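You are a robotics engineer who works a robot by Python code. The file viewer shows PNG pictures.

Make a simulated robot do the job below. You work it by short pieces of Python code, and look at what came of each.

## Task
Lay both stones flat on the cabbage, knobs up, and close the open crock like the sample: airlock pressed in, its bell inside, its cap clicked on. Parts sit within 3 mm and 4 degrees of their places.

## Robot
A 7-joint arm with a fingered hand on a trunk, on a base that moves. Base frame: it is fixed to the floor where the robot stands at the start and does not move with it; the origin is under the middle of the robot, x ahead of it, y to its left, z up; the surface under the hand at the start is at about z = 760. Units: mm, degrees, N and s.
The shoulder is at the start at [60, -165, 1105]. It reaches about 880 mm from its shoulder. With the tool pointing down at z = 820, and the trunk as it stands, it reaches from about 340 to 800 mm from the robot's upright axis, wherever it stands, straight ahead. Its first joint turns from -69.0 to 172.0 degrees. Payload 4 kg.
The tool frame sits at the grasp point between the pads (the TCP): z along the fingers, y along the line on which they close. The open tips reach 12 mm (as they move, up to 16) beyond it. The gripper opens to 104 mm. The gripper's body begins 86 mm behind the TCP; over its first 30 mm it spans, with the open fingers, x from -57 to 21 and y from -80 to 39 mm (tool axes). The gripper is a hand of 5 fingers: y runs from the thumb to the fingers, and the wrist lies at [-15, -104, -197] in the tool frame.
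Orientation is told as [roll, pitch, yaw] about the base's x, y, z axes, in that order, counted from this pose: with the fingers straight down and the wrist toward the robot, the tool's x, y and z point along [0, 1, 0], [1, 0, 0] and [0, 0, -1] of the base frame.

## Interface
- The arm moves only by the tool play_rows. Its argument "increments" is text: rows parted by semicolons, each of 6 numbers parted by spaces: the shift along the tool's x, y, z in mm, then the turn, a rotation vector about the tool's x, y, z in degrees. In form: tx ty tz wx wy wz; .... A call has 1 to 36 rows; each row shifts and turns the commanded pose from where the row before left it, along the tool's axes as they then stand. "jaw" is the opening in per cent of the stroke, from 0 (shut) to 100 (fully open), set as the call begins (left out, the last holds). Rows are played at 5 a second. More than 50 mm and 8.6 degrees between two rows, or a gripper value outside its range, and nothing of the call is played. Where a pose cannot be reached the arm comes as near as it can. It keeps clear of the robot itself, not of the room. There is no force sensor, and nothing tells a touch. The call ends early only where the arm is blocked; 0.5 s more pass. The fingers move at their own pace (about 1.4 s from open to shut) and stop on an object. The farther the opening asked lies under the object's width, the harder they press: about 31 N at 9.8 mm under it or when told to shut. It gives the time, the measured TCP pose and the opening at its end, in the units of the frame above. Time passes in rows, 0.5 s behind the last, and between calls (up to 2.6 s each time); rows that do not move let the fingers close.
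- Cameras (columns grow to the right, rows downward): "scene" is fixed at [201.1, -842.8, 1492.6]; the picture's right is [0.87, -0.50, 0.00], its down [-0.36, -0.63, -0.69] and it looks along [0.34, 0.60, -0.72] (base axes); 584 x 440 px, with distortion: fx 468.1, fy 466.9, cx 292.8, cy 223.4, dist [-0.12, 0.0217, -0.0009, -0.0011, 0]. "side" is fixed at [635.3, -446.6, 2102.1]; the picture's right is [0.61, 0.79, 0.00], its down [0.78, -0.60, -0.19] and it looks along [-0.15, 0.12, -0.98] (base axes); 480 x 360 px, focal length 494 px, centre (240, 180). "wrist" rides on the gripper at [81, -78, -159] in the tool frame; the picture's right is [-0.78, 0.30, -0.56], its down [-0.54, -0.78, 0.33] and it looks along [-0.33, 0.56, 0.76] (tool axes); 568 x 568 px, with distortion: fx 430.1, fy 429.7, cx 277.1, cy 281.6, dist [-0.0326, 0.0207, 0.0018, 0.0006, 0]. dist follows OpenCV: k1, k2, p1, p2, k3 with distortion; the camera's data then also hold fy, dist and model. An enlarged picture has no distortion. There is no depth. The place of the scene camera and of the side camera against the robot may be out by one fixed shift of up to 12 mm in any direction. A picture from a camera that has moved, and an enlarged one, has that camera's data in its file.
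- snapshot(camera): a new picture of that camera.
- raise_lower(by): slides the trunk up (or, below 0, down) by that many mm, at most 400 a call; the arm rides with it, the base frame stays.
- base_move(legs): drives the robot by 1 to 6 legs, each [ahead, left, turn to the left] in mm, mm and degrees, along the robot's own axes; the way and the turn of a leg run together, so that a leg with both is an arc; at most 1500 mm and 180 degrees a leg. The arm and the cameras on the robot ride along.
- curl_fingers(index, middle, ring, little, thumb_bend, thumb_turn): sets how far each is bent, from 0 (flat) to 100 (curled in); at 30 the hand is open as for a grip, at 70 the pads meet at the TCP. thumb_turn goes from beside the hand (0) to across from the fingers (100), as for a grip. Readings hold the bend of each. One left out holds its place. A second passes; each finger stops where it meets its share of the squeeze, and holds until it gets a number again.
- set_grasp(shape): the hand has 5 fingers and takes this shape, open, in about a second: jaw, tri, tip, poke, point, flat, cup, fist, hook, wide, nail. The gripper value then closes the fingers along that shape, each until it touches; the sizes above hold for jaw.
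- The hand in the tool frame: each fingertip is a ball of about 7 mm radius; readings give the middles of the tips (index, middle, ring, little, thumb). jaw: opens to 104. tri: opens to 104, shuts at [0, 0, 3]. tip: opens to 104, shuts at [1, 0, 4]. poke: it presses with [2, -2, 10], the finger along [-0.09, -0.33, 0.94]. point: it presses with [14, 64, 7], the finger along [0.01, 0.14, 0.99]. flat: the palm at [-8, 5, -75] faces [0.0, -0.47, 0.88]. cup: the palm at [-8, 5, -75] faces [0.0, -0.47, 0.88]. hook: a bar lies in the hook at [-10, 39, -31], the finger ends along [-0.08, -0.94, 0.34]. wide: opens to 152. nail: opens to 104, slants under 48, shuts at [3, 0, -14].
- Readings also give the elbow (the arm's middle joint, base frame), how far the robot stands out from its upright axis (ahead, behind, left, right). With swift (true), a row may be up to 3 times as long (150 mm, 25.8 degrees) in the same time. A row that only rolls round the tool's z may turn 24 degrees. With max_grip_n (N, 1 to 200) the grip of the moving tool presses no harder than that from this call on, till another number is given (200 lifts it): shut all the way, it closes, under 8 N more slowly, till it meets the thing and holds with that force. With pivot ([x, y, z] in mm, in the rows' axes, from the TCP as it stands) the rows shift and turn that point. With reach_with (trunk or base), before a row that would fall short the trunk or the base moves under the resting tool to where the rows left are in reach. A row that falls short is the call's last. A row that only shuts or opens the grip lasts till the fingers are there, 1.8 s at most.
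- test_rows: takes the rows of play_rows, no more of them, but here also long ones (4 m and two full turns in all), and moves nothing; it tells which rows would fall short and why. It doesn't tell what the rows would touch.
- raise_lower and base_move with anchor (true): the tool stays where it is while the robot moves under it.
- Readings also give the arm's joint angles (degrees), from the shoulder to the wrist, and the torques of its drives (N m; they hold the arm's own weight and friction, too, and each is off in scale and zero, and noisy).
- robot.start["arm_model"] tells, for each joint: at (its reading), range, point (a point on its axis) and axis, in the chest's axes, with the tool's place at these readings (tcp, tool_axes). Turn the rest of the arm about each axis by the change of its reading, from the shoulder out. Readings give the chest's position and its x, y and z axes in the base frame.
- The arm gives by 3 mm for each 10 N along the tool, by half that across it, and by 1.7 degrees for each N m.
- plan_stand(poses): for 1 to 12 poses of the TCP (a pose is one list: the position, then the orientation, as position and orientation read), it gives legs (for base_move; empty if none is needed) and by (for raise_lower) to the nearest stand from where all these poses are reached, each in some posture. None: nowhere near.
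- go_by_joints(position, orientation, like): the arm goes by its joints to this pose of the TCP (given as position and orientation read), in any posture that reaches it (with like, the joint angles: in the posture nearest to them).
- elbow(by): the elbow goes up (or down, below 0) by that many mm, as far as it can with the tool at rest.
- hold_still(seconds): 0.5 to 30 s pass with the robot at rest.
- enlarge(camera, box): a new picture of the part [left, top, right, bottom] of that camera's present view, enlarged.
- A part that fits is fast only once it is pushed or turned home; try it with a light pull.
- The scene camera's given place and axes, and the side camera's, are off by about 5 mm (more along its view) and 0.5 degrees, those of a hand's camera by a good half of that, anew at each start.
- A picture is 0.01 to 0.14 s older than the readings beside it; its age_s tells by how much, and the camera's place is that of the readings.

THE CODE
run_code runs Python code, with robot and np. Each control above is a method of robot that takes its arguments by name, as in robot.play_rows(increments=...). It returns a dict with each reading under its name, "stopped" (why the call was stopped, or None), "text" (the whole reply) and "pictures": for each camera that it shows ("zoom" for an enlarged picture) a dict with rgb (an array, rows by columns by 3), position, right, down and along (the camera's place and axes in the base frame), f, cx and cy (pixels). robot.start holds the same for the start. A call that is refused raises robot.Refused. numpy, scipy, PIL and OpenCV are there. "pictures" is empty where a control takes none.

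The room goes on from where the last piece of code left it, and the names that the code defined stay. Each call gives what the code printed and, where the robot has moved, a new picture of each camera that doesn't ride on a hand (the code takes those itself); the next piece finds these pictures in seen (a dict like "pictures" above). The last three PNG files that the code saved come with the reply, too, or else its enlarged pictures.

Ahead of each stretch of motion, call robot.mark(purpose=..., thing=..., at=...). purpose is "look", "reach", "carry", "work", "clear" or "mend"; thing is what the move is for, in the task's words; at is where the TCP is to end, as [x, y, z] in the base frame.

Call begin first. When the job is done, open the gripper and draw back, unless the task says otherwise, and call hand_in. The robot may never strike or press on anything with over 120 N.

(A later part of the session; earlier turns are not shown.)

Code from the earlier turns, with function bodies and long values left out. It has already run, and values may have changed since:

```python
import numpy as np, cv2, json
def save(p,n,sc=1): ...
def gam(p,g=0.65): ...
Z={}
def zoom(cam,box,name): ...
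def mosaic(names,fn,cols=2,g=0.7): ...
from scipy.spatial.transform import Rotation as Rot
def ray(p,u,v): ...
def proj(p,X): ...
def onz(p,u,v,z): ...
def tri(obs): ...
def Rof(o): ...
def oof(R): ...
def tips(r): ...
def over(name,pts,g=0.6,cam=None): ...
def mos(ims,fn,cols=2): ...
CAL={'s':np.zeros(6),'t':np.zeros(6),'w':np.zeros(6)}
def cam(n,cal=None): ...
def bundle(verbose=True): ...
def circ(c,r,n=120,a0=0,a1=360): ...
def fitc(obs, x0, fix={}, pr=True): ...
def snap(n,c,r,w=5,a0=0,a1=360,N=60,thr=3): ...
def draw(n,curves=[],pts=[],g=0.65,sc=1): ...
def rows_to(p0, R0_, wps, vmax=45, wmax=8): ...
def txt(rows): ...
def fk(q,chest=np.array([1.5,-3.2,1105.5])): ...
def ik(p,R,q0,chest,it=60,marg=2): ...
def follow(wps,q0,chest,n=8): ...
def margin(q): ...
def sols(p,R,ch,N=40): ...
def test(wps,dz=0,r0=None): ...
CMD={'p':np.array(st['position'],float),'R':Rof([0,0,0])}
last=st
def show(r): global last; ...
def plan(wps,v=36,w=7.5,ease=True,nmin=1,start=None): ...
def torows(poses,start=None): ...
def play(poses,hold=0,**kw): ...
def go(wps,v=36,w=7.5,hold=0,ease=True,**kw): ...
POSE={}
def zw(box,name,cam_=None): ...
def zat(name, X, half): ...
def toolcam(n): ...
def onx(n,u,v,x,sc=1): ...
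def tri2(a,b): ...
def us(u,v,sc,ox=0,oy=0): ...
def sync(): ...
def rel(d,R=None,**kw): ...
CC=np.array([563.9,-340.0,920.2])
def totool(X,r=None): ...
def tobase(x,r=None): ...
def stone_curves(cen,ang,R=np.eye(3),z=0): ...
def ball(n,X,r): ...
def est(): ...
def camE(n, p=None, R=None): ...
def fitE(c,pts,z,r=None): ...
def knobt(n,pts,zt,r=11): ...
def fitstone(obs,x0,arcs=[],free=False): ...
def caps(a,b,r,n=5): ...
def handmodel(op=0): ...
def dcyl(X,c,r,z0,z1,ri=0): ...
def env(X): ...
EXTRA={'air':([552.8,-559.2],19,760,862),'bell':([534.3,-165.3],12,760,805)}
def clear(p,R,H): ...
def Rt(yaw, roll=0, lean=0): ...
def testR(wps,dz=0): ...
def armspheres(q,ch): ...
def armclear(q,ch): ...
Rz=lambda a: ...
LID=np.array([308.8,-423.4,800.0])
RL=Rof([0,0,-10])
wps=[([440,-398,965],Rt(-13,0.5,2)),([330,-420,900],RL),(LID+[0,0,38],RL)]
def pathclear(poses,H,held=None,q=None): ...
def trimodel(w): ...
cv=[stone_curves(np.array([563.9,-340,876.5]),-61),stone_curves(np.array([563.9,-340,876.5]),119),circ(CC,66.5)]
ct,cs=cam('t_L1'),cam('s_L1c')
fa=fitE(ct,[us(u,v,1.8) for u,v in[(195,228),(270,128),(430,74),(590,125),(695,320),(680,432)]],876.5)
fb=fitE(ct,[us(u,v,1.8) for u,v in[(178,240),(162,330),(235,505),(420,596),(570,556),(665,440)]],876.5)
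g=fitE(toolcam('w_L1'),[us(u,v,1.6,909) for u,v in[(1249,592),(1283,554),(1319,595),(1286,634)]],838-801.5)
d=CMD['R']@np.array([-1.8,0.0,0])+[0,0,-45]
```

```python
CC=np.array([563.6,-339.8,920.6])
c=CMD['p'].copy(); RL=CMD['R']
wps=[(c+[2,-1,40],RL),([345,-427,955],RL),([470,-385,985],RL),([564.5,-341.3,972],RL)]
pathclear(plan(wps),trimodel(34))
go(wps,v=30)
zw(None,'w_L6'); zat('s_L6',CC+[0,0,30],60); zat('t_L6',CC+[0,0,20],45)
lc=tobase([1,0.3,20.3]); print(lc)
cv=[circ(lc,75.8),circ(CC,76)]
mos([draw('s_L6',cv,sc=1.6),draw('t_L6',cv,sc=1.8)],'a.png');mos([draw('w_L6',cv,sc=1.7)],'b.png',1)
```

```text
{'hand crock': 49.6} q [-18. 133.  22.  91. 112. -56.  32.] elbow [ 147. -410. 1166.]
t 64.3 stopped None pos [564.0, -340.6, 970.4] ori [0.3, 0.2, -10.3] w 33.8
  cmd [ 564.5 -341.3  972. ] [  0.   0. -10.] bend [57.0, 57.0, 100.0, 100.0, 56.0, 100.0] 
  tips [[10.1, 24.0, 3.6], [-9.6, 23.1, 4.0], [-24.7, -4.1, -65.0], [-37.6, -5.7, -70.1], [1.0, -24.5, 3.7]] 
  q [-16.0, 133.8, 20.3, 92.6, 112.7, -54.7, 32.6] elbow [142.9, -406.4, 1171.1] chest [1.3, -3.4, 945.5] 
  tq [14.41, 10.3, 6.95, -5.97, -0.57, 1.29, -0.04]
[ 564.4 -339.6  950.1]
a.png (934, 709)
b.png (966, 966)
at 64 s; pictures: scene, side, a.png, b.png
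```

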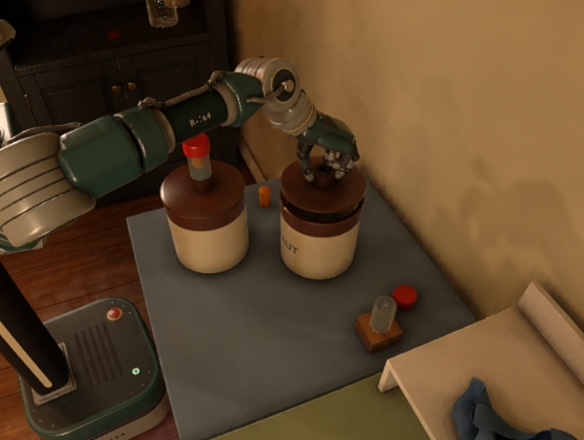

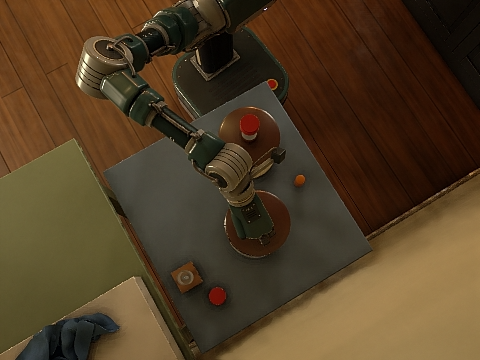

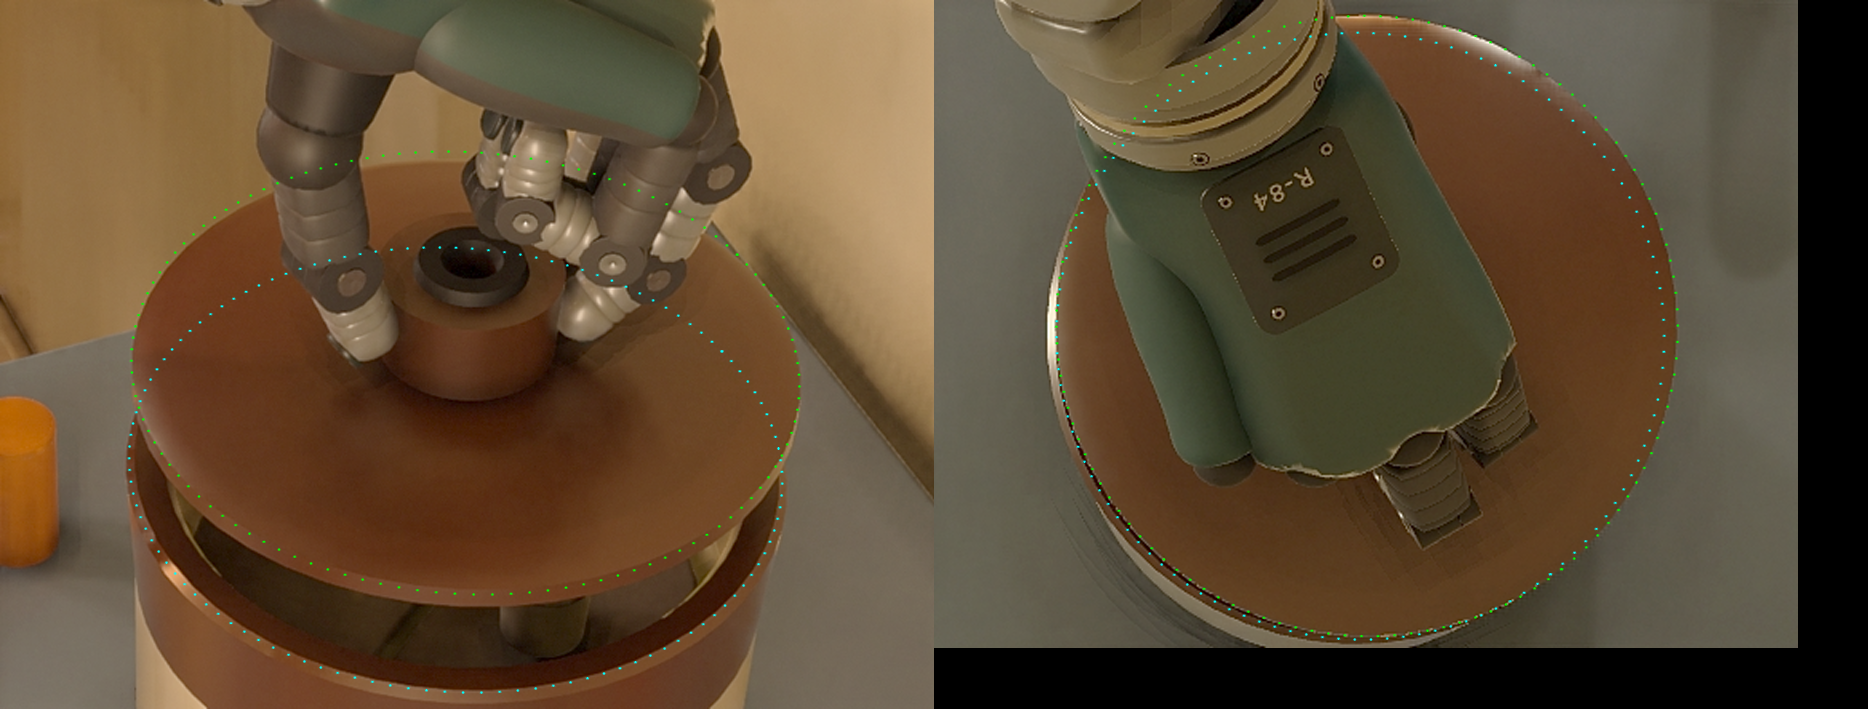

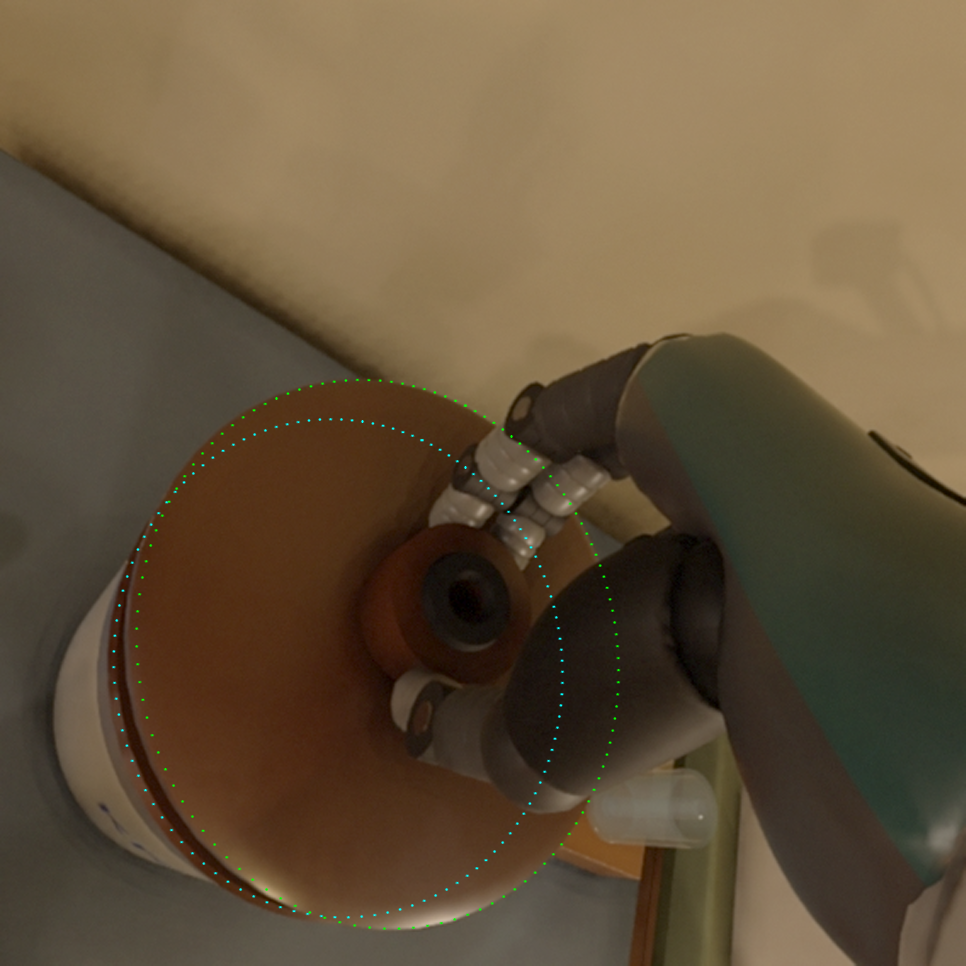

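```python
def lidfit(tn,sn,z0):
    o={tn:snap(tn,[CC[0],CC[1],z0],76,7,-75,100),sn:snap(sn,[CC[0],CC[1],z0],76,6,125,165,20)+snap(sn,[CC[0],CC[1],z0],76,6,-45,0,20)}
    return fitc(o,[CC[0],CC[1],z0,76],{3:76})
rel([-0.3,0,-13.5],v=7,ease=False)
zat('s_L7',CC+[0,0,30],60); zat('t_L7',CC+[0,0,20],45)
f=lidfit('t_L7','s_L7',936)
cv=[circ(f[:3],76),circ(CC,76)]
mos([draw('s_L7',cv,sc=1.6),draw('t_L7',cv,sc=1.8)],'a.png')
```

```text
t 65.2 stopped None pos [563.8, -340.0, 957.5] ori [0.1, 0.1, -10.3] w 34.6
  cmd [ 564.2 -341.3  958.5] [  0.   0. -10.] bend [57.0, 58.0, 100.0, 100.0, 56.0, 100.0] 
  tips [[7.9, 24.0, 4.2], [-9.6, 23.1, 4.0], [-24.7, -4.1, -65.0], [-37.6, -5.7, -70.1], [2.3, -25.2, 3.3]] 
  q [-16.1, 133.3, 19.4, 94.4, 111.2, -53.1, 34.1] elbow [144.5, -406.4, 1172.4] chest [1.2, -3.4, 945.5] 
  tq [14.21, 10.03, 6.98, -5.96, -0.58, 1.26, -0.06]
[ 563.7 -339.3  935.9   76. ] rms 0.9 92
a.png (934, 709)
at 65 s; pictures: scene, side, a.png
```

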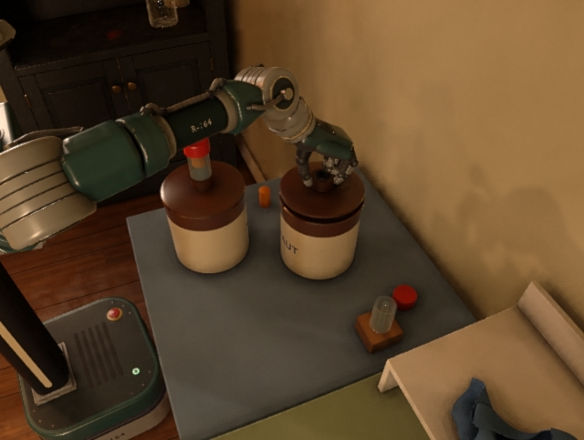

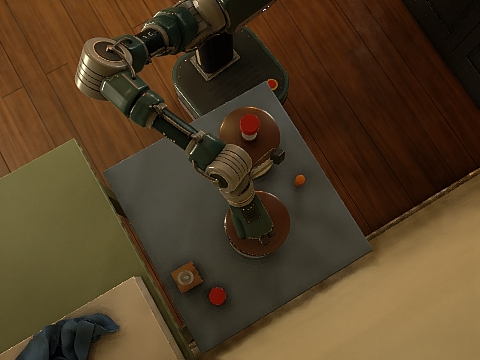

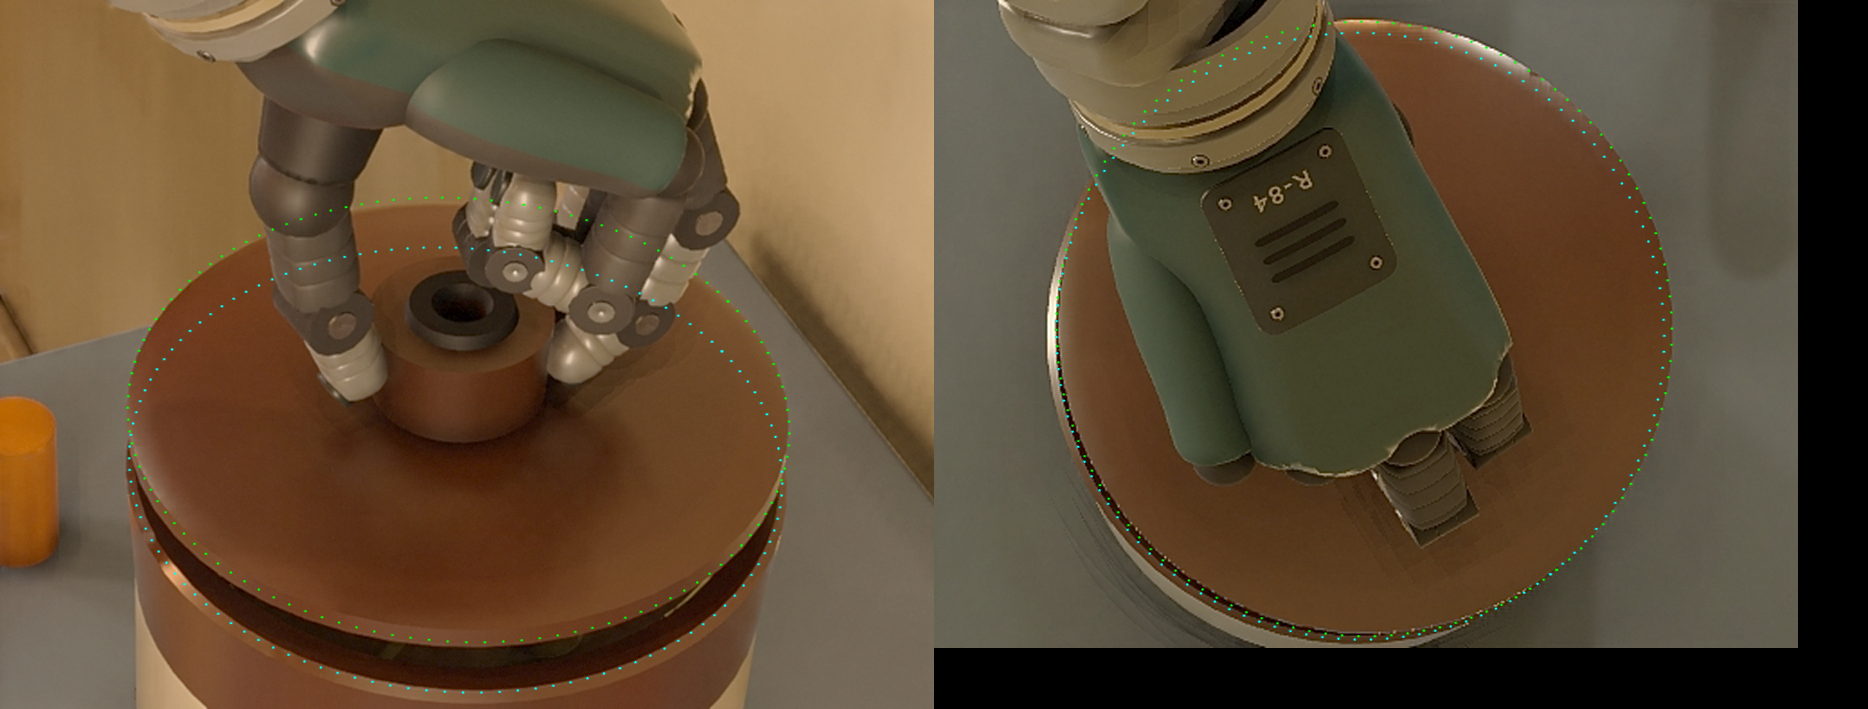

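```python
Rn=Rot.from_rotvec(np.array([0.81,-0.59,0])*1.7,degrees=True).as_matrix()@CMD['R']
c=CMD['p'].copy()
robot.mark(purpose='work',thing='lid',at=[563.7,-340.5,944])
play([(c+[-0.3,-0.8,-3],Rn),(c+[-0.3,-0.8,-8],Rn),(c+[-0.3,-0.8,-12],Rn),(c+[-0.3,-0.8,-15],Rn),(c+[-0.3,-0.8,-17],Rn)])
zat('s_L8',CC+[0,0,10],60); zat('t_L8',CC+[0,0,20],45); zat('s_L8s',[382.7,-222.6,930],60)
f=lidfit('t_L8','s_L8',924)
cv=[circ([CC[0],CC[1],924],76)]
mos([draw('s_L8',cv,sc=1.6),draw('s_L8s',[circ([382.7,-222.6,924],76)],sc=1.6)],'a.png')
```

```text
t 66.6 stopped None pos [562.4, -340.3, 944.6] ori [1.4, -1.0, -10.2] w 34.7
  cmd [ 563.9 -342.1  941.5] [  1.5  -0.7 -10. ] bend [57.0, 58.0, 100.0, 100.0, 56.0, 100.0] 
  tips [[7.9, 24.0, 4.2], [-9.0, 22.7, 2.7], [-24.7, -4.1, -65.0], [-37.6, -5.7, -70.1], [-0.3, -25.6, 3.4]] 
  q [-15.6, 132.2, 17.4, 96.0, 110.4, -50.0, 35.1] elbow [138.6, -411.5, 1161.8] chest [0.9, -3.1, 944.0] 
  tq [7.6, 9.19, 4.09, -4.18, -0.4, 0.68, -0.21]
[ 562.3 -340.2  925.1   76. ] rms 0.91 92
a.png (934, 709)
at 67 s; pictures: scene, side, a.png
```

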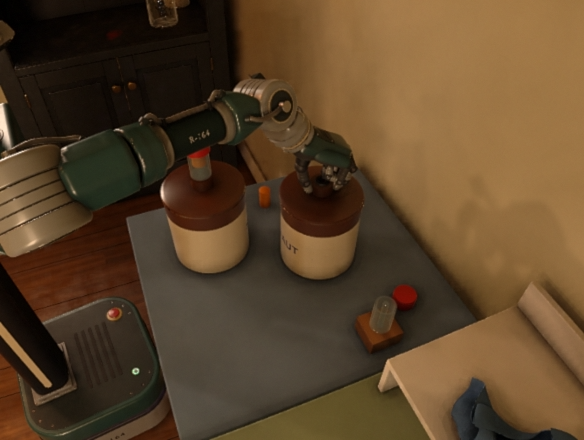

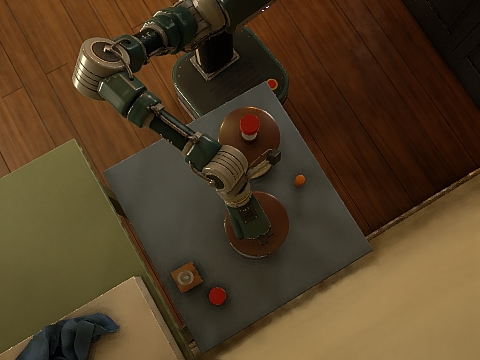

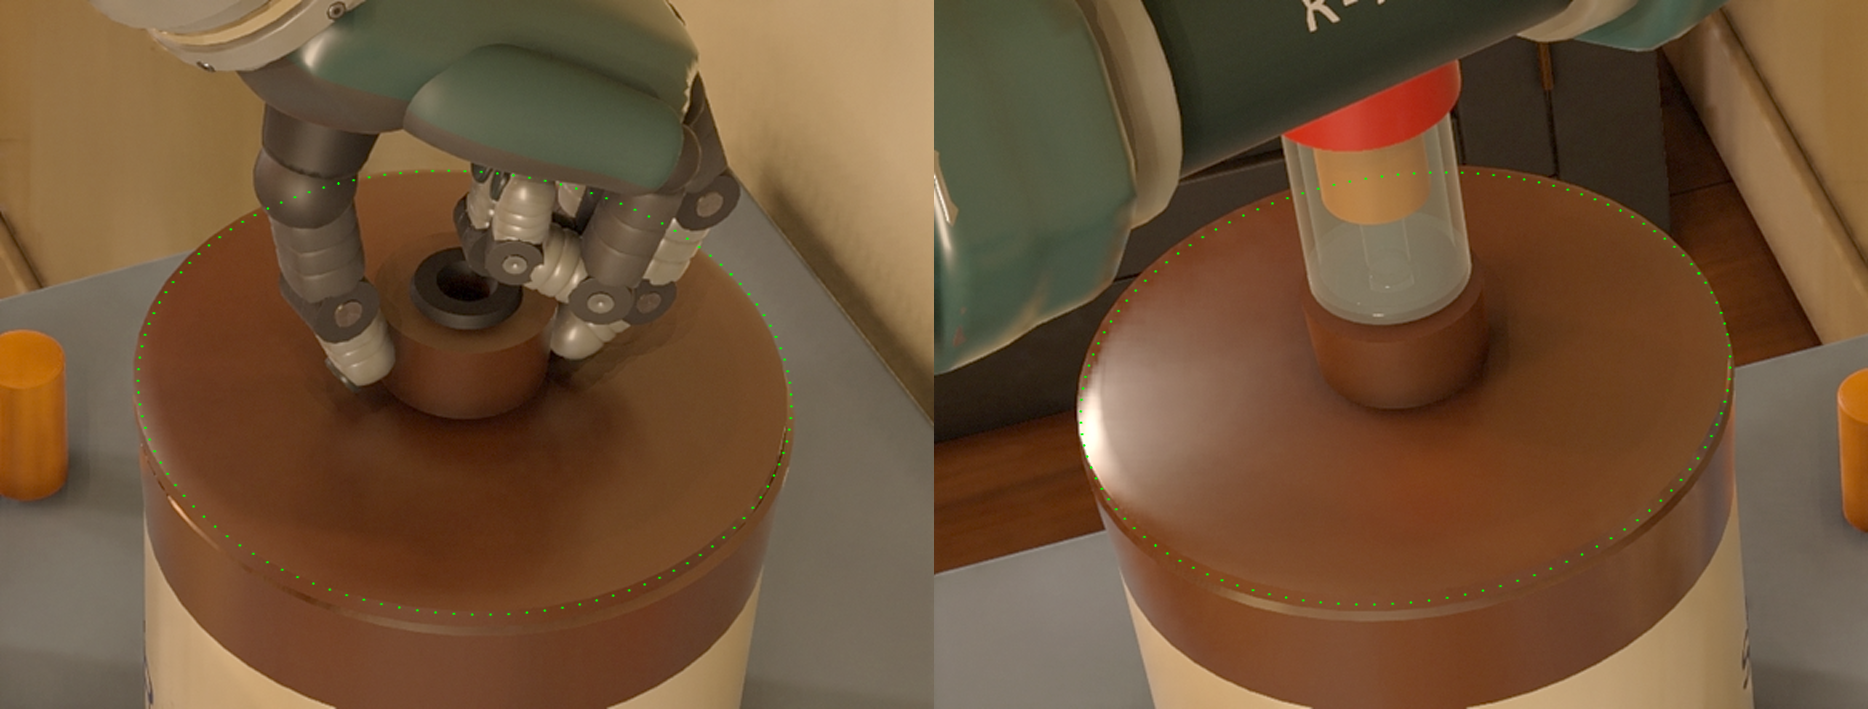

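```python
robot.mark(purpose='clear',thing='lid',at=[564,-341,975])
R10=Rof([0,0,-10])
rel([0.9,0.2,2.5])
play([],hold=2,jaw=55)
AIR=np.array([552.8,-559.2,855.7])
c=CMD['p'].copy()
wps=[(c+[0,-2,28],R10),([560,-430,975],R10),([553.5,-550,925],R10),(AIR+[1,-1,22],R10)]
EXTRA['lid']=([563.6,-339.8],21,920,953)
pathclear(plan(wps),trimodel(57))
robot.mark(purpose='reach',thing='airlock',at=[552.8,-559.2,830])
go(wps,v=32)
zw([120,230,400,510],'w_K1'); zat('s_K1',AIR+[0,0,0],50); zat('t_K1',CC+[0,0,20],42); zat('s_K1c',CC+[0,0,20],56)
cv=[circ(AIR,18.4),circ(AIR-[0,0,58.7],18.4)]
mos([draw('s_K1',cv,pts=tips(last),sc=1.5),draw('w_K1',cv,pts=tips(last),sc=1.5)],'a.png')
f=lidfit('t_K1','s_K1c',924)
mos([draw('t_K1',[circ(f[:3],76)],sc=1.8),draw('s_K1c',[circ(f[:3],76)],sc=1.5)],'b.png')
```

```text
t 67.2 stopped None pos [564.1, -340.6, 947.1] ori [1.5, -0.7, -10.4] w 34.7
  cmd [ 564.8 -341.9  944. ] [  1.5  -0.7 -10. ] bend [57.0, 58.0, 100.0, 100.0, 56.0, 100.0] 
  tips [[9.5, 24.4, 3.4], [-9.0, 22.7, 2.7], [-24.7, -4.1, -65.0], [-37.6, -5.7, -70.1], [-0.3, -25.6, 3.4]] 
  q [-15.9, 132.4, 17.7, 95.6, 110.7, -50.2, 34.9] elbow [142.3, -410.8, 1164.2] chest [2.1, -3.5, 944.0] 
  tq [10.26, 9.9, 5.03, -3.98, -0.41, 0.87, -0.09]
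t 69.8 stopped None pos [561.8, -339.6, 941.2] ori [1.4, -0.8, -10.3] w 56.4
  cmd [ 564.8 -341.9  944. ] [  1.5  -0.7 -10. ] bend [48.0, 48.0, 95.0, 96.0, 49.0, 100.0] 
  tips [[8.8, 34.6, 4.1], [-8.4, 36.3, 4.3], [-24.9, -7.0, -55.9], [-37.5, -8.2, -61.8], [0.5, -37.4, 3.0]] 
  q [-15.5, 132.3, 17.2, 96.6, 110.0, -49.8, 35.6] elbow [140.4, -413.7, 1165.8] chest [2.6, -3.7, 944.1] 
  tq [10.93, 9.77, 5.58, -4.9, -0.3, 0.69, -0.18]
{'hand crock': 38.8, 'hand shelf': 38.1, 'hand air': 12.4, 'hand lid': 6.4} q [-25. 114.  18.  69. 115. -53.  -2.] elbow [ 139. -473. 1069.]
t 72.5 stopped None pos [547.9, -563.1, 874.9] ori [0.1, 0.1, -10.2] w 56.4
  cmd [ 553.8 -560.2  877.7] [  0.   0. -10.] bend [48.0, 48.0, 95.0, 96.0, 49.0, 100.0] 
  tips [[8.8, 34.6, 4.1], [-8.4, 36.3, 4.3], [-24.9, -7.0, -55.9], [-37.5, -8.2, -61.8], [0.5, -37.4, 3.0]] 
  q [-22.4, 113.6, 16.6, 71.1, 113.3, -53.2, -0.8] elbow [132.2, -476.1, 1065.7] chest [2.5, -5.0, 944.0] 
  tq [10.52, 14.88, 6.51, -2.87, -0.03, 0.87, -0.15]
a.png (876, 852)
[ 563.5 -340.6  925.8   76. ] rms 0.52 82
b.png (876, 664)
at 73 s; pictures: scene, side, a.png, b.png
```

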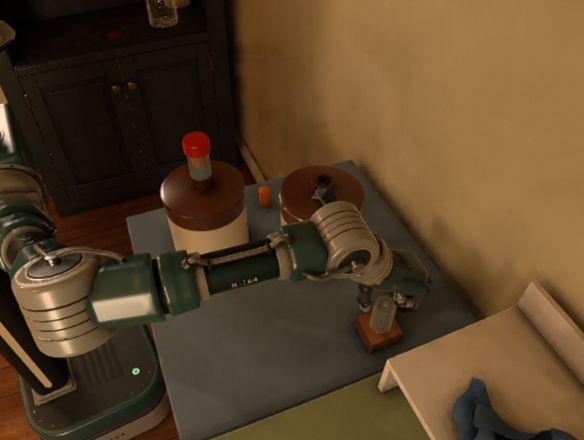

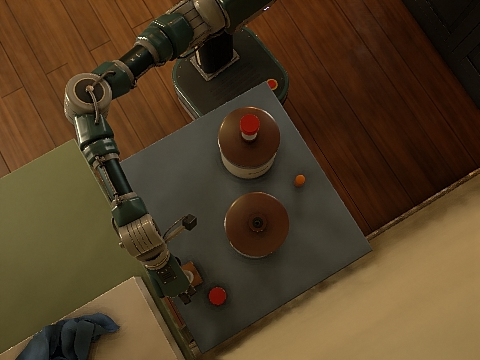

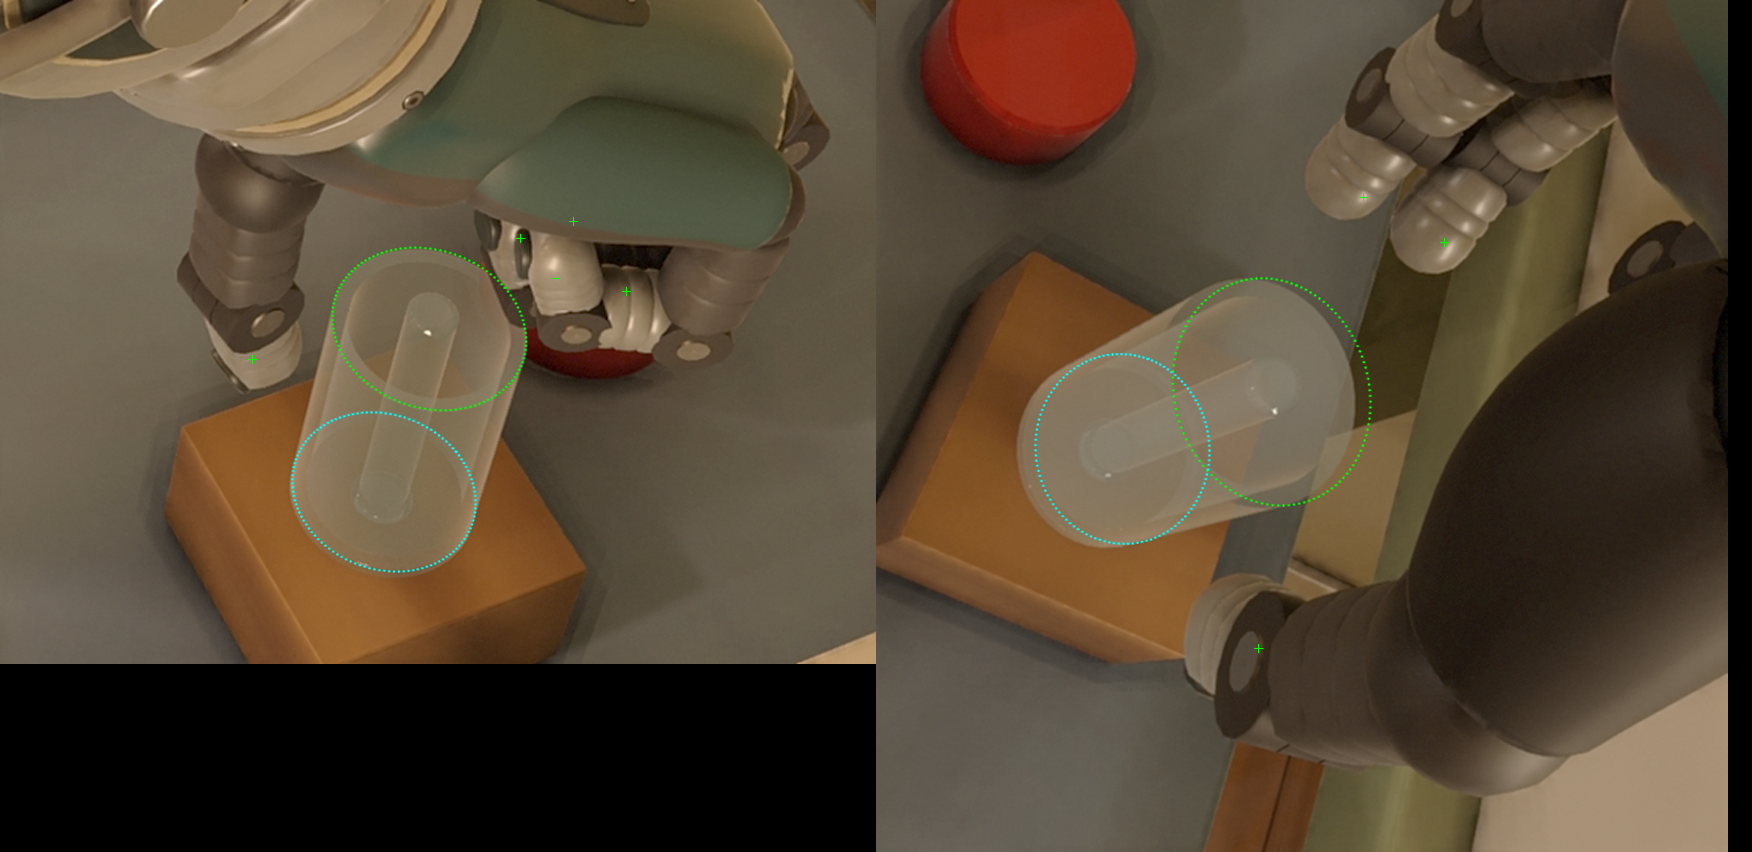

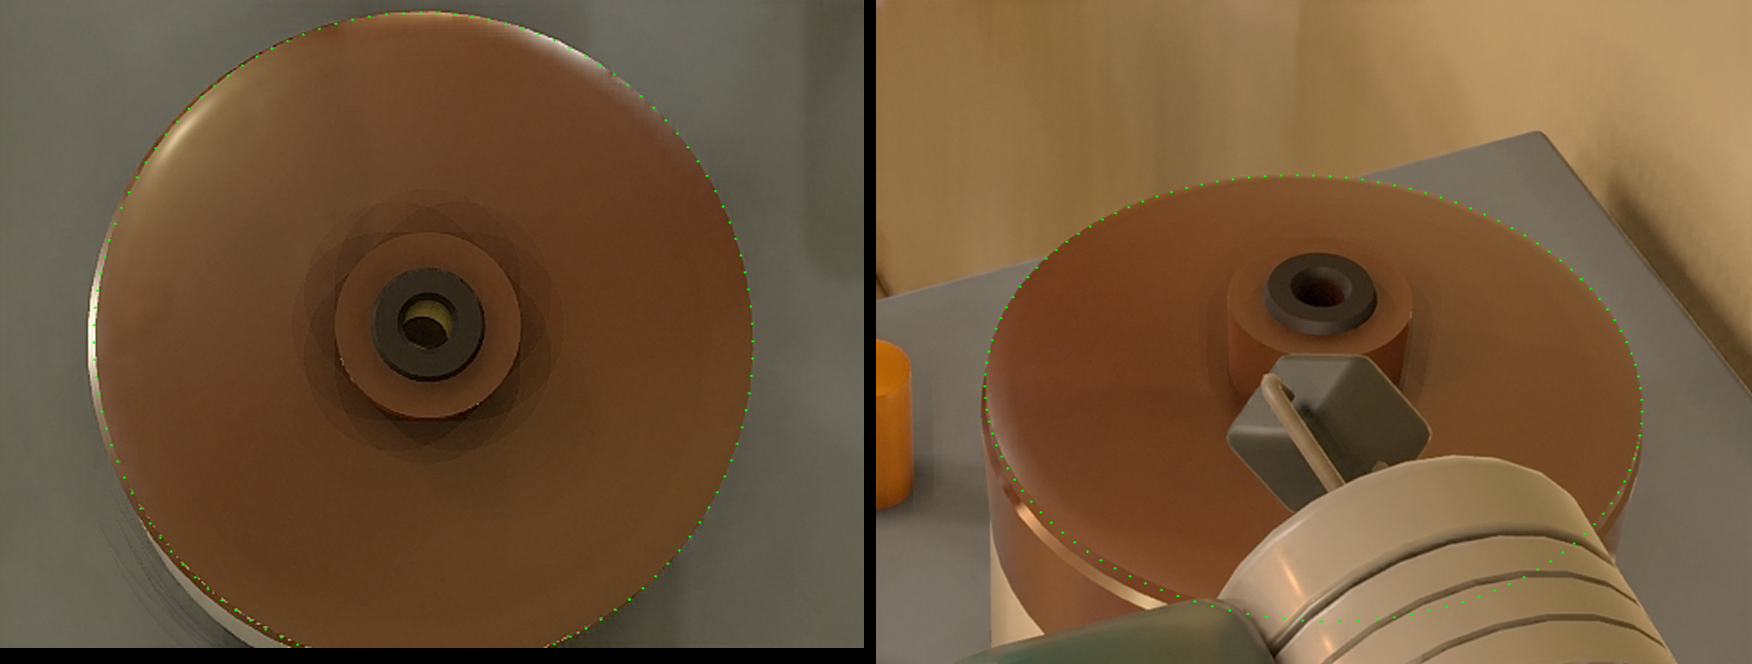

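```python
GR=fitc({'t_K1':[us(u,v,1.8) for u,v in[(398,322),(428,292),(459,322),(428,353)]],'s_K1c':[us(u,v,1.5,876) for u,v in[(1290,286),(1320,266),(1351,288),(1321,307)]]},[563,-340,955,7])
print(tri([(cam('t_K1'),*us(428.5,322,1.8)),(cam('s_K1c'),*us(1320.5,286.5,1.5,876))]))
cw=toolcam('w_K1')
top=[us(u,v,1.5,876) for u,v in[(1355,405),(1330,325),(1250,279),(1180,305),(1270,505),(1330,478)]]
for zt in(18,19.5,21): print(fitE(cw,top,zt))
bot=[us(u,v,1.5,876) for u,v in[(1017,447),(1040,385),(1040,515),(1108,547)]]
for zt in(77,79,81): print(fitE(cw,bot,zt,18.4))
print(totool(AIR))
print('thumb seen',onz(cam('s_K1'),*us(262,352,1.5),tips(last)[4][2]),tips(last)[4])
print('tips seen',onz(cw,*us(1349,176,1.5,876),4.1),onz(cw,*us(1433,232,1.5,876),4.2))
```

```text
[ 563.7 -340.3  955.3    6.9] rms 0.15 8
(array([ 563.6, -340.3,  955.3]), [0.2, 0.2])
[ 7.8  2.1 18.  18.3]
[ 7.2  2.7 19.5 18.5]
[ 6.6  3.4 21.  18.6]
[ 7.7  1.9 77.  18.4]
[ 7.2  2.5 79.  18.4]
[ 6.7  3.  81.  18.4]
[ 4.7  4.2 19.2]
thumb seen [ 513.6 -555.7  872. ] [ 511.2 -556.   872. ]
tips seen [12.5 36.4  4.1] [-5.7 36.7  4.2]
at 73 s; pictures: none, as the robot has not moved
```

```python
L=[]
for n in POSE:
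    if n[0]=='w' and 'tmp' not in n:
        R=Rof(POSE[n]['orientation']); p=Z[n]
        L.append(np.concatenate([R.T@(p['position']-np.array(POSE[n]['position'])),R.T@p['right'],R.T@p['down'],R.T@p['along']]))
        print(n,L[-1][:3].round(1),L[-1][9:].round(4).tolist())
L=np.array(L); MT=np.median(L,0); print(MT.round(4).tolist())
```

```text
w_1 [  82.   -78.9 -160.5] [-0.3346, 0.5543, 0.7621]
w_f2 [  82.   -78.9 -160.5] [-0.3346, 0.5543, 0.7621]
w_A2 [  82.   -78.9 -160.5] [-0.3346, 0.5543, 0.7621]
w_cor2 [  82.   -78.9 -160.5] [-0.3346, 0.5543, 0.7621]
w_A3 [  81.5  -78.3 -160.8] [-0.3345, 0.5556, 0.7612]
w_A4 [  79.2  -79.7 -160.9] [-0.3344, 0.5549, 0.7618]
w_A5 [  81.6  -79.2 -160.5] [-0.3326, 0.5574, 0.7608]
w_stAb [  81.6  -79.2 -160.5] [-0.3326, 0.5574, 0.7608]
w_A6 [  80.9  -78.2 -160.6] [-0.3348, 0.556, 0.7607]
w_A7 [  80.6  -80.7 -160.4] [-0.3343, 0.5555, 0.7613]
w_A8 [  80.9  -79.4 -161.4] [-0.3331, 0.5555, 0.762]
w_A9 [  82.1  -79.4 -160.6] [-0.3358, 0.5574, 0.7592]
w_A10 [  80.6  -79.2 -160.2] [-0.3343, 0.5547, 0.762]
w_A11 [  83.4  -78.5 -158.9] [-0.3348, 0.5568, 0.7602]
w_A12 [  82.   -78.4 -160.3] [-0.3333, 0.5555, 0.7619]
w_A13 [  82.3  -77.9 -160.1] [-0.3346, 0.5578, 0.7595]
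w_A15 [  80.5  -80.6 -160.7] [-0.3348, 0.5566, 0.7604]
w_B1 [  81.7  -77.6 -160.8] [-0.3354, 0.5556, 0.7607]
w_B5 [  80.6  -78.9 -161.6] [-0.3327, 0.5578, 0.7604]
w_B6 [  80.6  -79.3 -160.3] [-0.3343, 0.5556, 0.7613]
w_B7 [  82.1  -77.7 -159.6] [-0.3336, 0.5549, 0.7621]
w_L1 [  80.7  -79.7 -160.9] [-0.3348, 0.5556, 0.7611]
w_L2 [  80.7  -79.7 -160.9] [-0.3348, 0.5556, 0.7611]
w_L3 [  81.7  -79.7 -160.2] [-0.3349, 0.555, 0.7614]
w_L4 [  80.7  -79.2 -158.7] [-0.3353, 0.5563, 0.7602]
w_L5 [  81.6  -79.6 -159.8] [-0.3362, 0.5559, 0.7603]
w_L6 [  81.9  -78.4 -160.1] [-0.3361, 0.5545, 0.7612]
w_K1 [  84.8  -78.4 -160.9] [-0.3335, 0.5549, 0.7622]
[81.5975, -79.0125, -160.5379, -0.7757, 0.2965, -0.5571, -0.5351, -0.777, 0.332, -0.3346, 0.5556, 0.7612]
at 73 s; pictures: none, as the robot has not moved
```

```python
Mm=np.array([MT[3:6],MT[6:9],MT[9:12]]); u_,s_,vt_=np.linalg.svd(Mm); Mm=u_@vt_
def toolcam(n):
    q=dict(Z[n]); c=CAL['w']; Q=Rot.from_rotvec(c[3:],degrees=True).as_matrix()
    q['position']=MT[:3]+c[:3]
    for i,k in enumerate(('right','down','along')): q[k]=Q@Mm[i]
    return q
def tcp_cam(n):
    p=Z[n]; R=np.array([p['right'],p['down'],p['along']]).T@Mm
    return np.array(p['position'])-R@MT[:3],R
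def drawT(n,curves=[],g=0.6,sc=1):
    im=gam(Z[n],g).copy(); p=toolcam(n)
    if sc!=1: im=cv2.resize(im,None,fx=sc,fy=sc,interpolation=cv2.INTER_CUBIC)
    cols=[(0,255,0),(0,255,255),(255,0,255),(255,255,0),(80,120,255),(255,255,255)]
    for k,cv in enumerate(curves):
        for q in proj(p,cv):
            q=(q+.5)*sc-.5
            if np.all(np.abs(q)<5000): cv2.circle(im,(int(round(q[0]*16)),int(round(q[1]*16))),10,cols[k%6],-1,cv2.LINE_AA,4)
    return im
print(tcp_cam('w_K1')[0]); a=fitE(toolcam('w_K1'),top,19.8); print(a)
d=CMD['R']@np.array([a[0],a[1]-0.85,0])
c=CMD['p'].copy()
go([(c+d+[0,0,-10],R10),(c+d+[0,0,-44.5],R10)],v=15)
zw([150,230,400,480],'w_K2'); print(tcp_cam('w_K2')[0])
zt=tcp_cam('w_K2')[0][2]-855.7
mos([drawT('w_K2',[circ([0,.85,zt],18.4),circ([0,.85,zt+58.7],18.4)],sc=1.7)],'a.png',1)
```

```text
[ 549.  -559.8  875.1]
[ 3.7  2.3 19.8 18.5]
t 73.8 stopped None pos [551.9, -555.0, 832.5] ori [0.1, 0.0, -10.3] w 56.4
  cmd [ 555.9 -556.8  833.2] [  0.   0. -10.] bend [48.0, 48.0, 95.0, 96.0, 49.0, 100.0] 
  tips [[8.8, 34.6, 4.1], [-8.4, 36.3, 4.3], [-24.9, -7.0, -55.9], [-37.5, -8.2, -61.8], [0.5, -37.4, 3.0]] 
  q [-25.1, 111.6, 15.3, 74.4, 110.8, -47.8, 1.7] elbow [132.4, -478.6, 1055.4] chest [2.5, -5.1, 944.0] 
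  tq [10.92, 14.65, 6.3, -2.59, -0.09, 0.89, -0.1]
[ 551.7 -555.7  831.6]
a.png (966, 966)
at 74 s; pictures: scene, side, a.png
```

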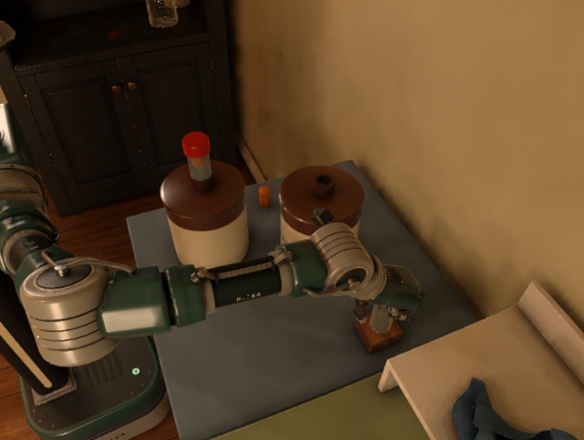

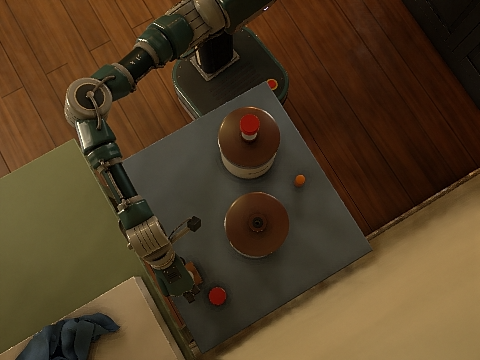

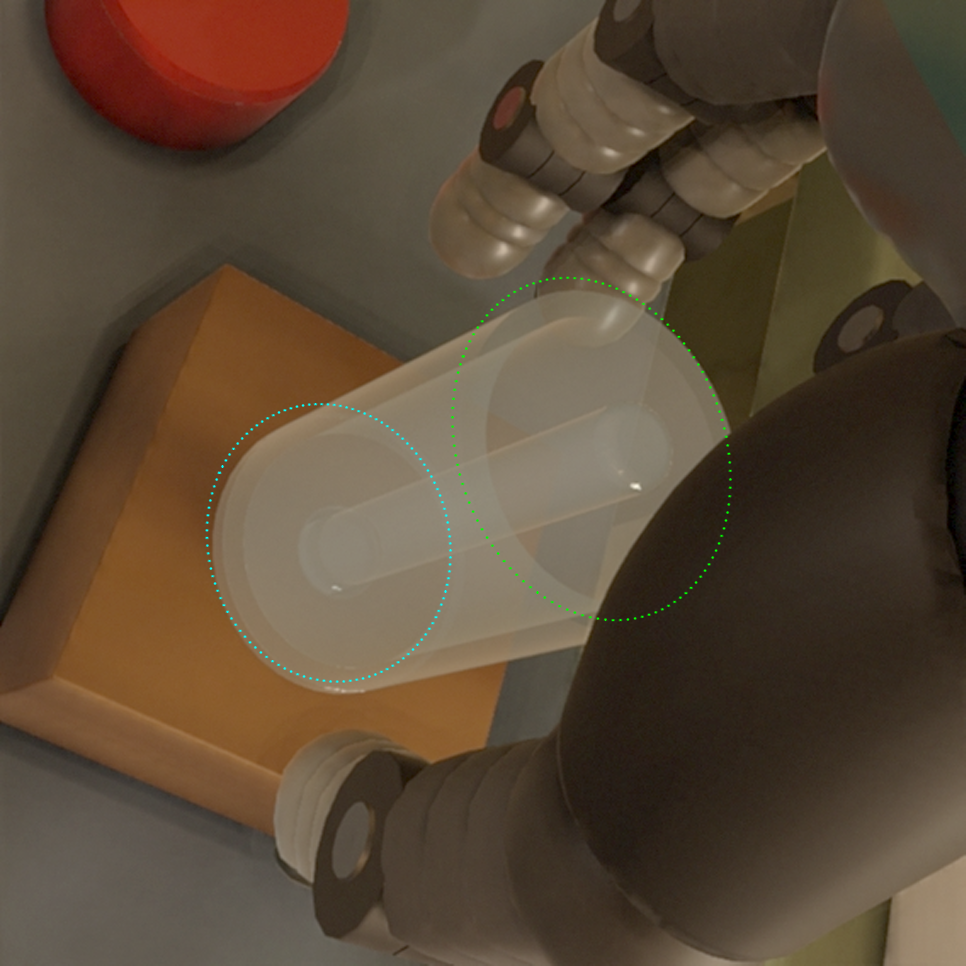

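```python
d=CMD['R']@np.array([-1.5,-0.6,0])
rel(d,hold=4,jaw=23)
zw([150,230,400,480],'w_K3')
robot.mark(purpose='carry',thing='airlock',at=[563.6,-340.3,1030])
rel([0,0,52],v=10)
zw([100,230,400,530],'w_K4'); zat('s_K4',[552,-558,850],48); print(tcp_cam('w_K4')[0])
cv=[circ([0,.85,-24],18.4),circ([0,.85,34.7],18.4)]
mos([drawT('w_K3',cv,sc=1.4),drawT('w_K4',cv,sc=1.4)],'a.png',2)
mos([draw('s_K4',sc=1.8)],'b.png',1)
```

```text
t 75.3 stopped None pos [552.4, -557.1, 830.8] ori [0.1, 0.0, -10.3] w 26.7
  cmd [ 555.  -558.2  833.2] [  0.   0. -10.] bend [60.0, 58.0, 100.0, 100.0, 58.0, 100.0] 
  tips [[9.0, 21.7, 4.2], [-7.2, 22.4, 3.9], [-24.7, -7.7, -61.6], [-35.9, -6.9, -67.8], [0.4, -20.3, 2.8]] 
  q [-25.2, 111.6, 15.5, 74.1, 111.0, -47.9, 1.3] elbow [131.9, -479.6, 1053.6] chest [2.5, -5.1, 944.0] 
  tq [10.89, 15.02, 6.53, -2.82, -0.05, 0.79, -0.14]
t 77.0 stopped None pos [552.1, -557.3, 883.7] ori [0.1, 0.0, -10.3] w 28.9
  cmd [ 555.  -558.2  885.2] [  0.   0. -10.] bend [60.0, 59.0, 100.0, 100.0, 58.0, 100.0] 
  tips [[9.6, 20.3, 3.2], [-9.4, 21.8, 4.1], [-24.5, -4.3, -64.6], [-36.8, -5.8, -70.2], [0.5, -22.4, 2.5]] 
  q [-23.0, 114.3, 17.9, 70.6, 113.4, -54.0, -0.4] elbow [134.9, -472.7, 1070.8] chest [2.5, -5.0, 944.0] 
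  tq [10.31, 15.76, 6.36, -2.92, 0.03, 0.77, -0.11]
[ 552.9 -558.1  882.9]
a.png (795, 795)
b.png (1051, 797)
at 77 s; pictures: scene, side, a.png, b.png
```

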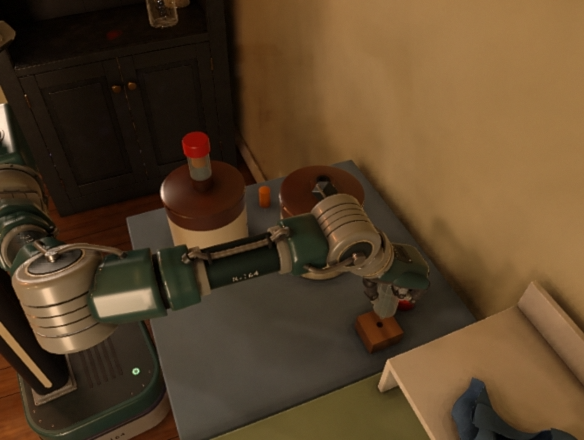

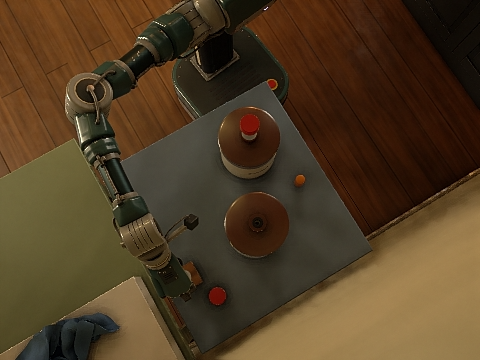

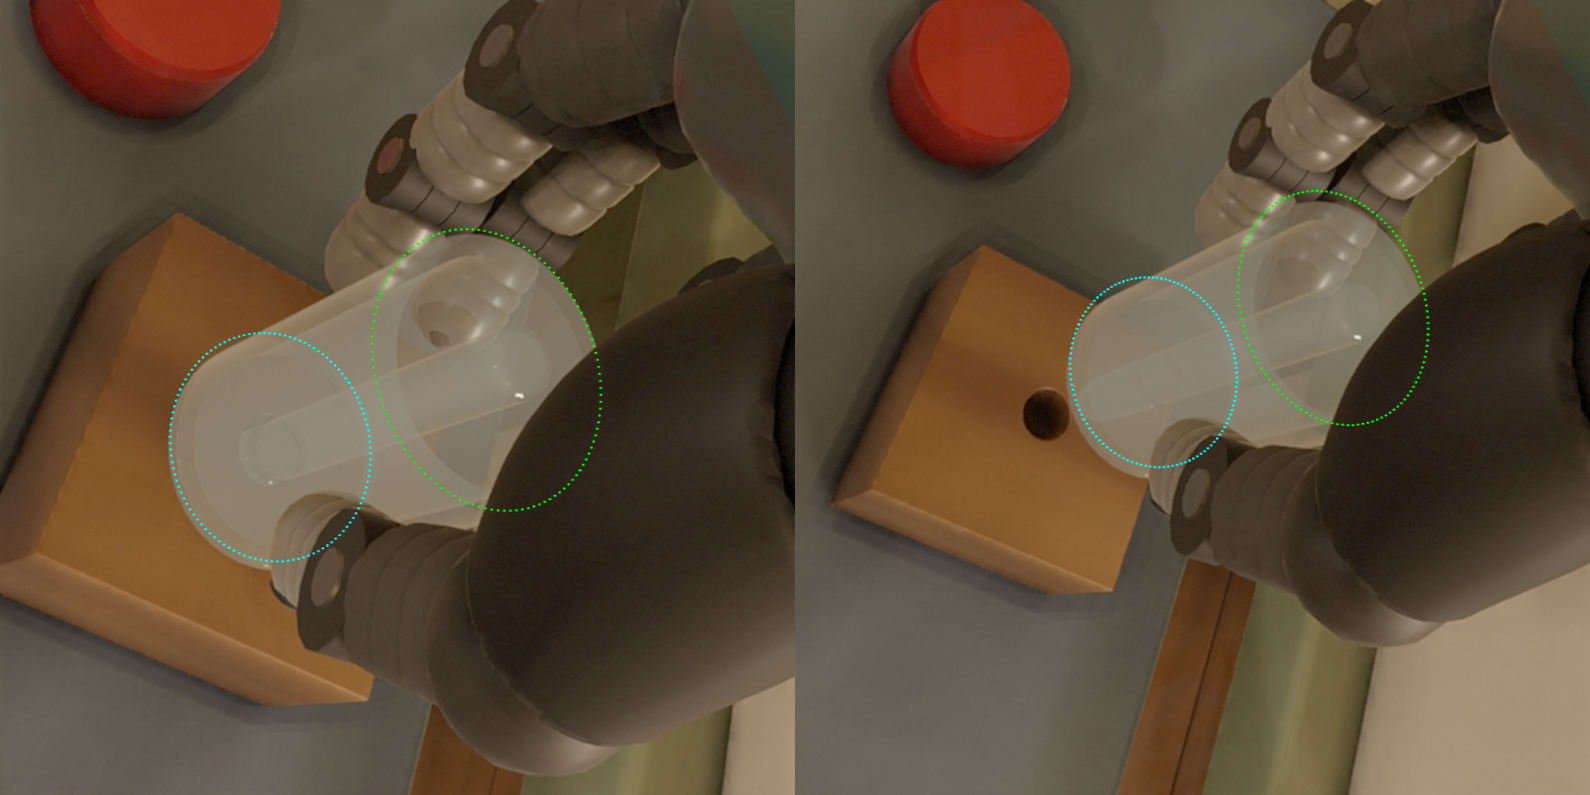

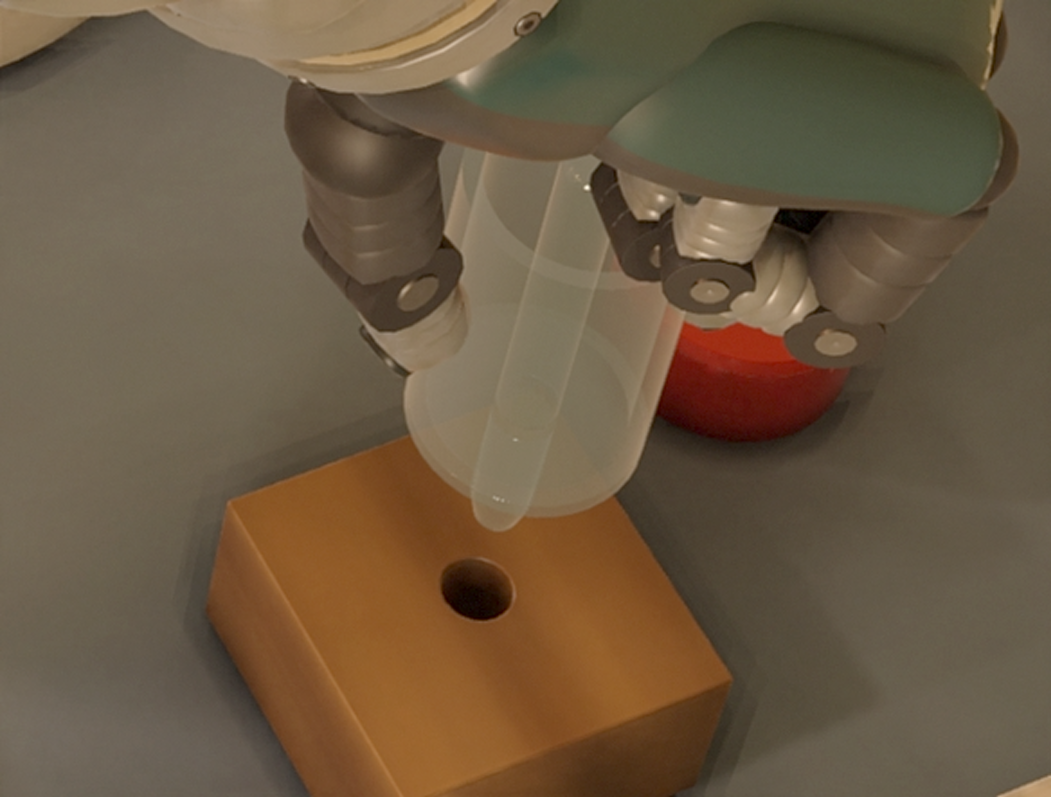

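```python
def onaxis(c,u,v,xy):
    o,d=ray(c,u,v); t=((np.array(xy)-o[:2])@d[:2])/(d[:2]@d[:2]); X=o+t*d; return X
print('stem tip',onaxis(cam('s_K4'),*us(496,512,1.8),AIR[:2]),'hole',onz(cam('s_K4'),*us(478,589,1.8),795))
G=np.array([563.65,-340.3,955.3])
c=CMD['p'].copy()
wps=[(c+[0,10,50],R10),([559,-470,1020],R10),([564,-380,1040],R10),([565.5,-341,1033],R10)]
go(wps,v=32)
zw([130,260,370,480],'w_K5'); zat('s_K5',G+[0,0,50],48); pc,Rc=tcp_cam('w_K5'); print(pc,oof(Rc))
cv=[circ([-0.6,0,-24],18.4),circ([-0.6,0,34.7],18.4),circ([-0.6,0,64],5),circ(Rc.T@(G-pc),6.9)]
mos([drawT('w_K5',cv,sc=1.8)],'a.png',2)
mos([draw('s_K5',[np.linspace(G,G+[0,0,110],23),circ(G,6.9)],sc=2)],'b.png',1)
```

```text
stem tip [ 552.5 -558.9  817.3] hole [ 552.6 -559.5  795. ]
t 79.6 stopped None pos [563.3, -340.4, 1030.9] ori [0.1, 0.0, -10.3] w 29.2
  cmd [ 565.5 -341.  1033. ] [  0.   0. -10.] bend [60.0, 59.0, 100.0, 100.0, 57.0, 100.0] 
  tips [[9.6, 20.3, 3.2], [-9.4, 21.8, 4.1], [-24.5, -4.3, -64.6], [-36.8, -5.8, -70.2], [-0.1, -22.7, 2.4]] 
  q [-16.0, 135.6, 26.1, 84.3, 116.8, -63.2, 27.5] elbow [143.1, -398.1, 1180.6] chest [1.1, -3.2, 943.9] 
  tq [10.88, 10.06, 5.55, -4.97, -0.24, 0.82, -0.15]
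[ 564.1 -341.2 1031.2] [  0.1   0.1 -10.3]
a.png (1022, 1022)
b.png (1168, 886)
at 80 s; pictures: scene, side, b.png
```

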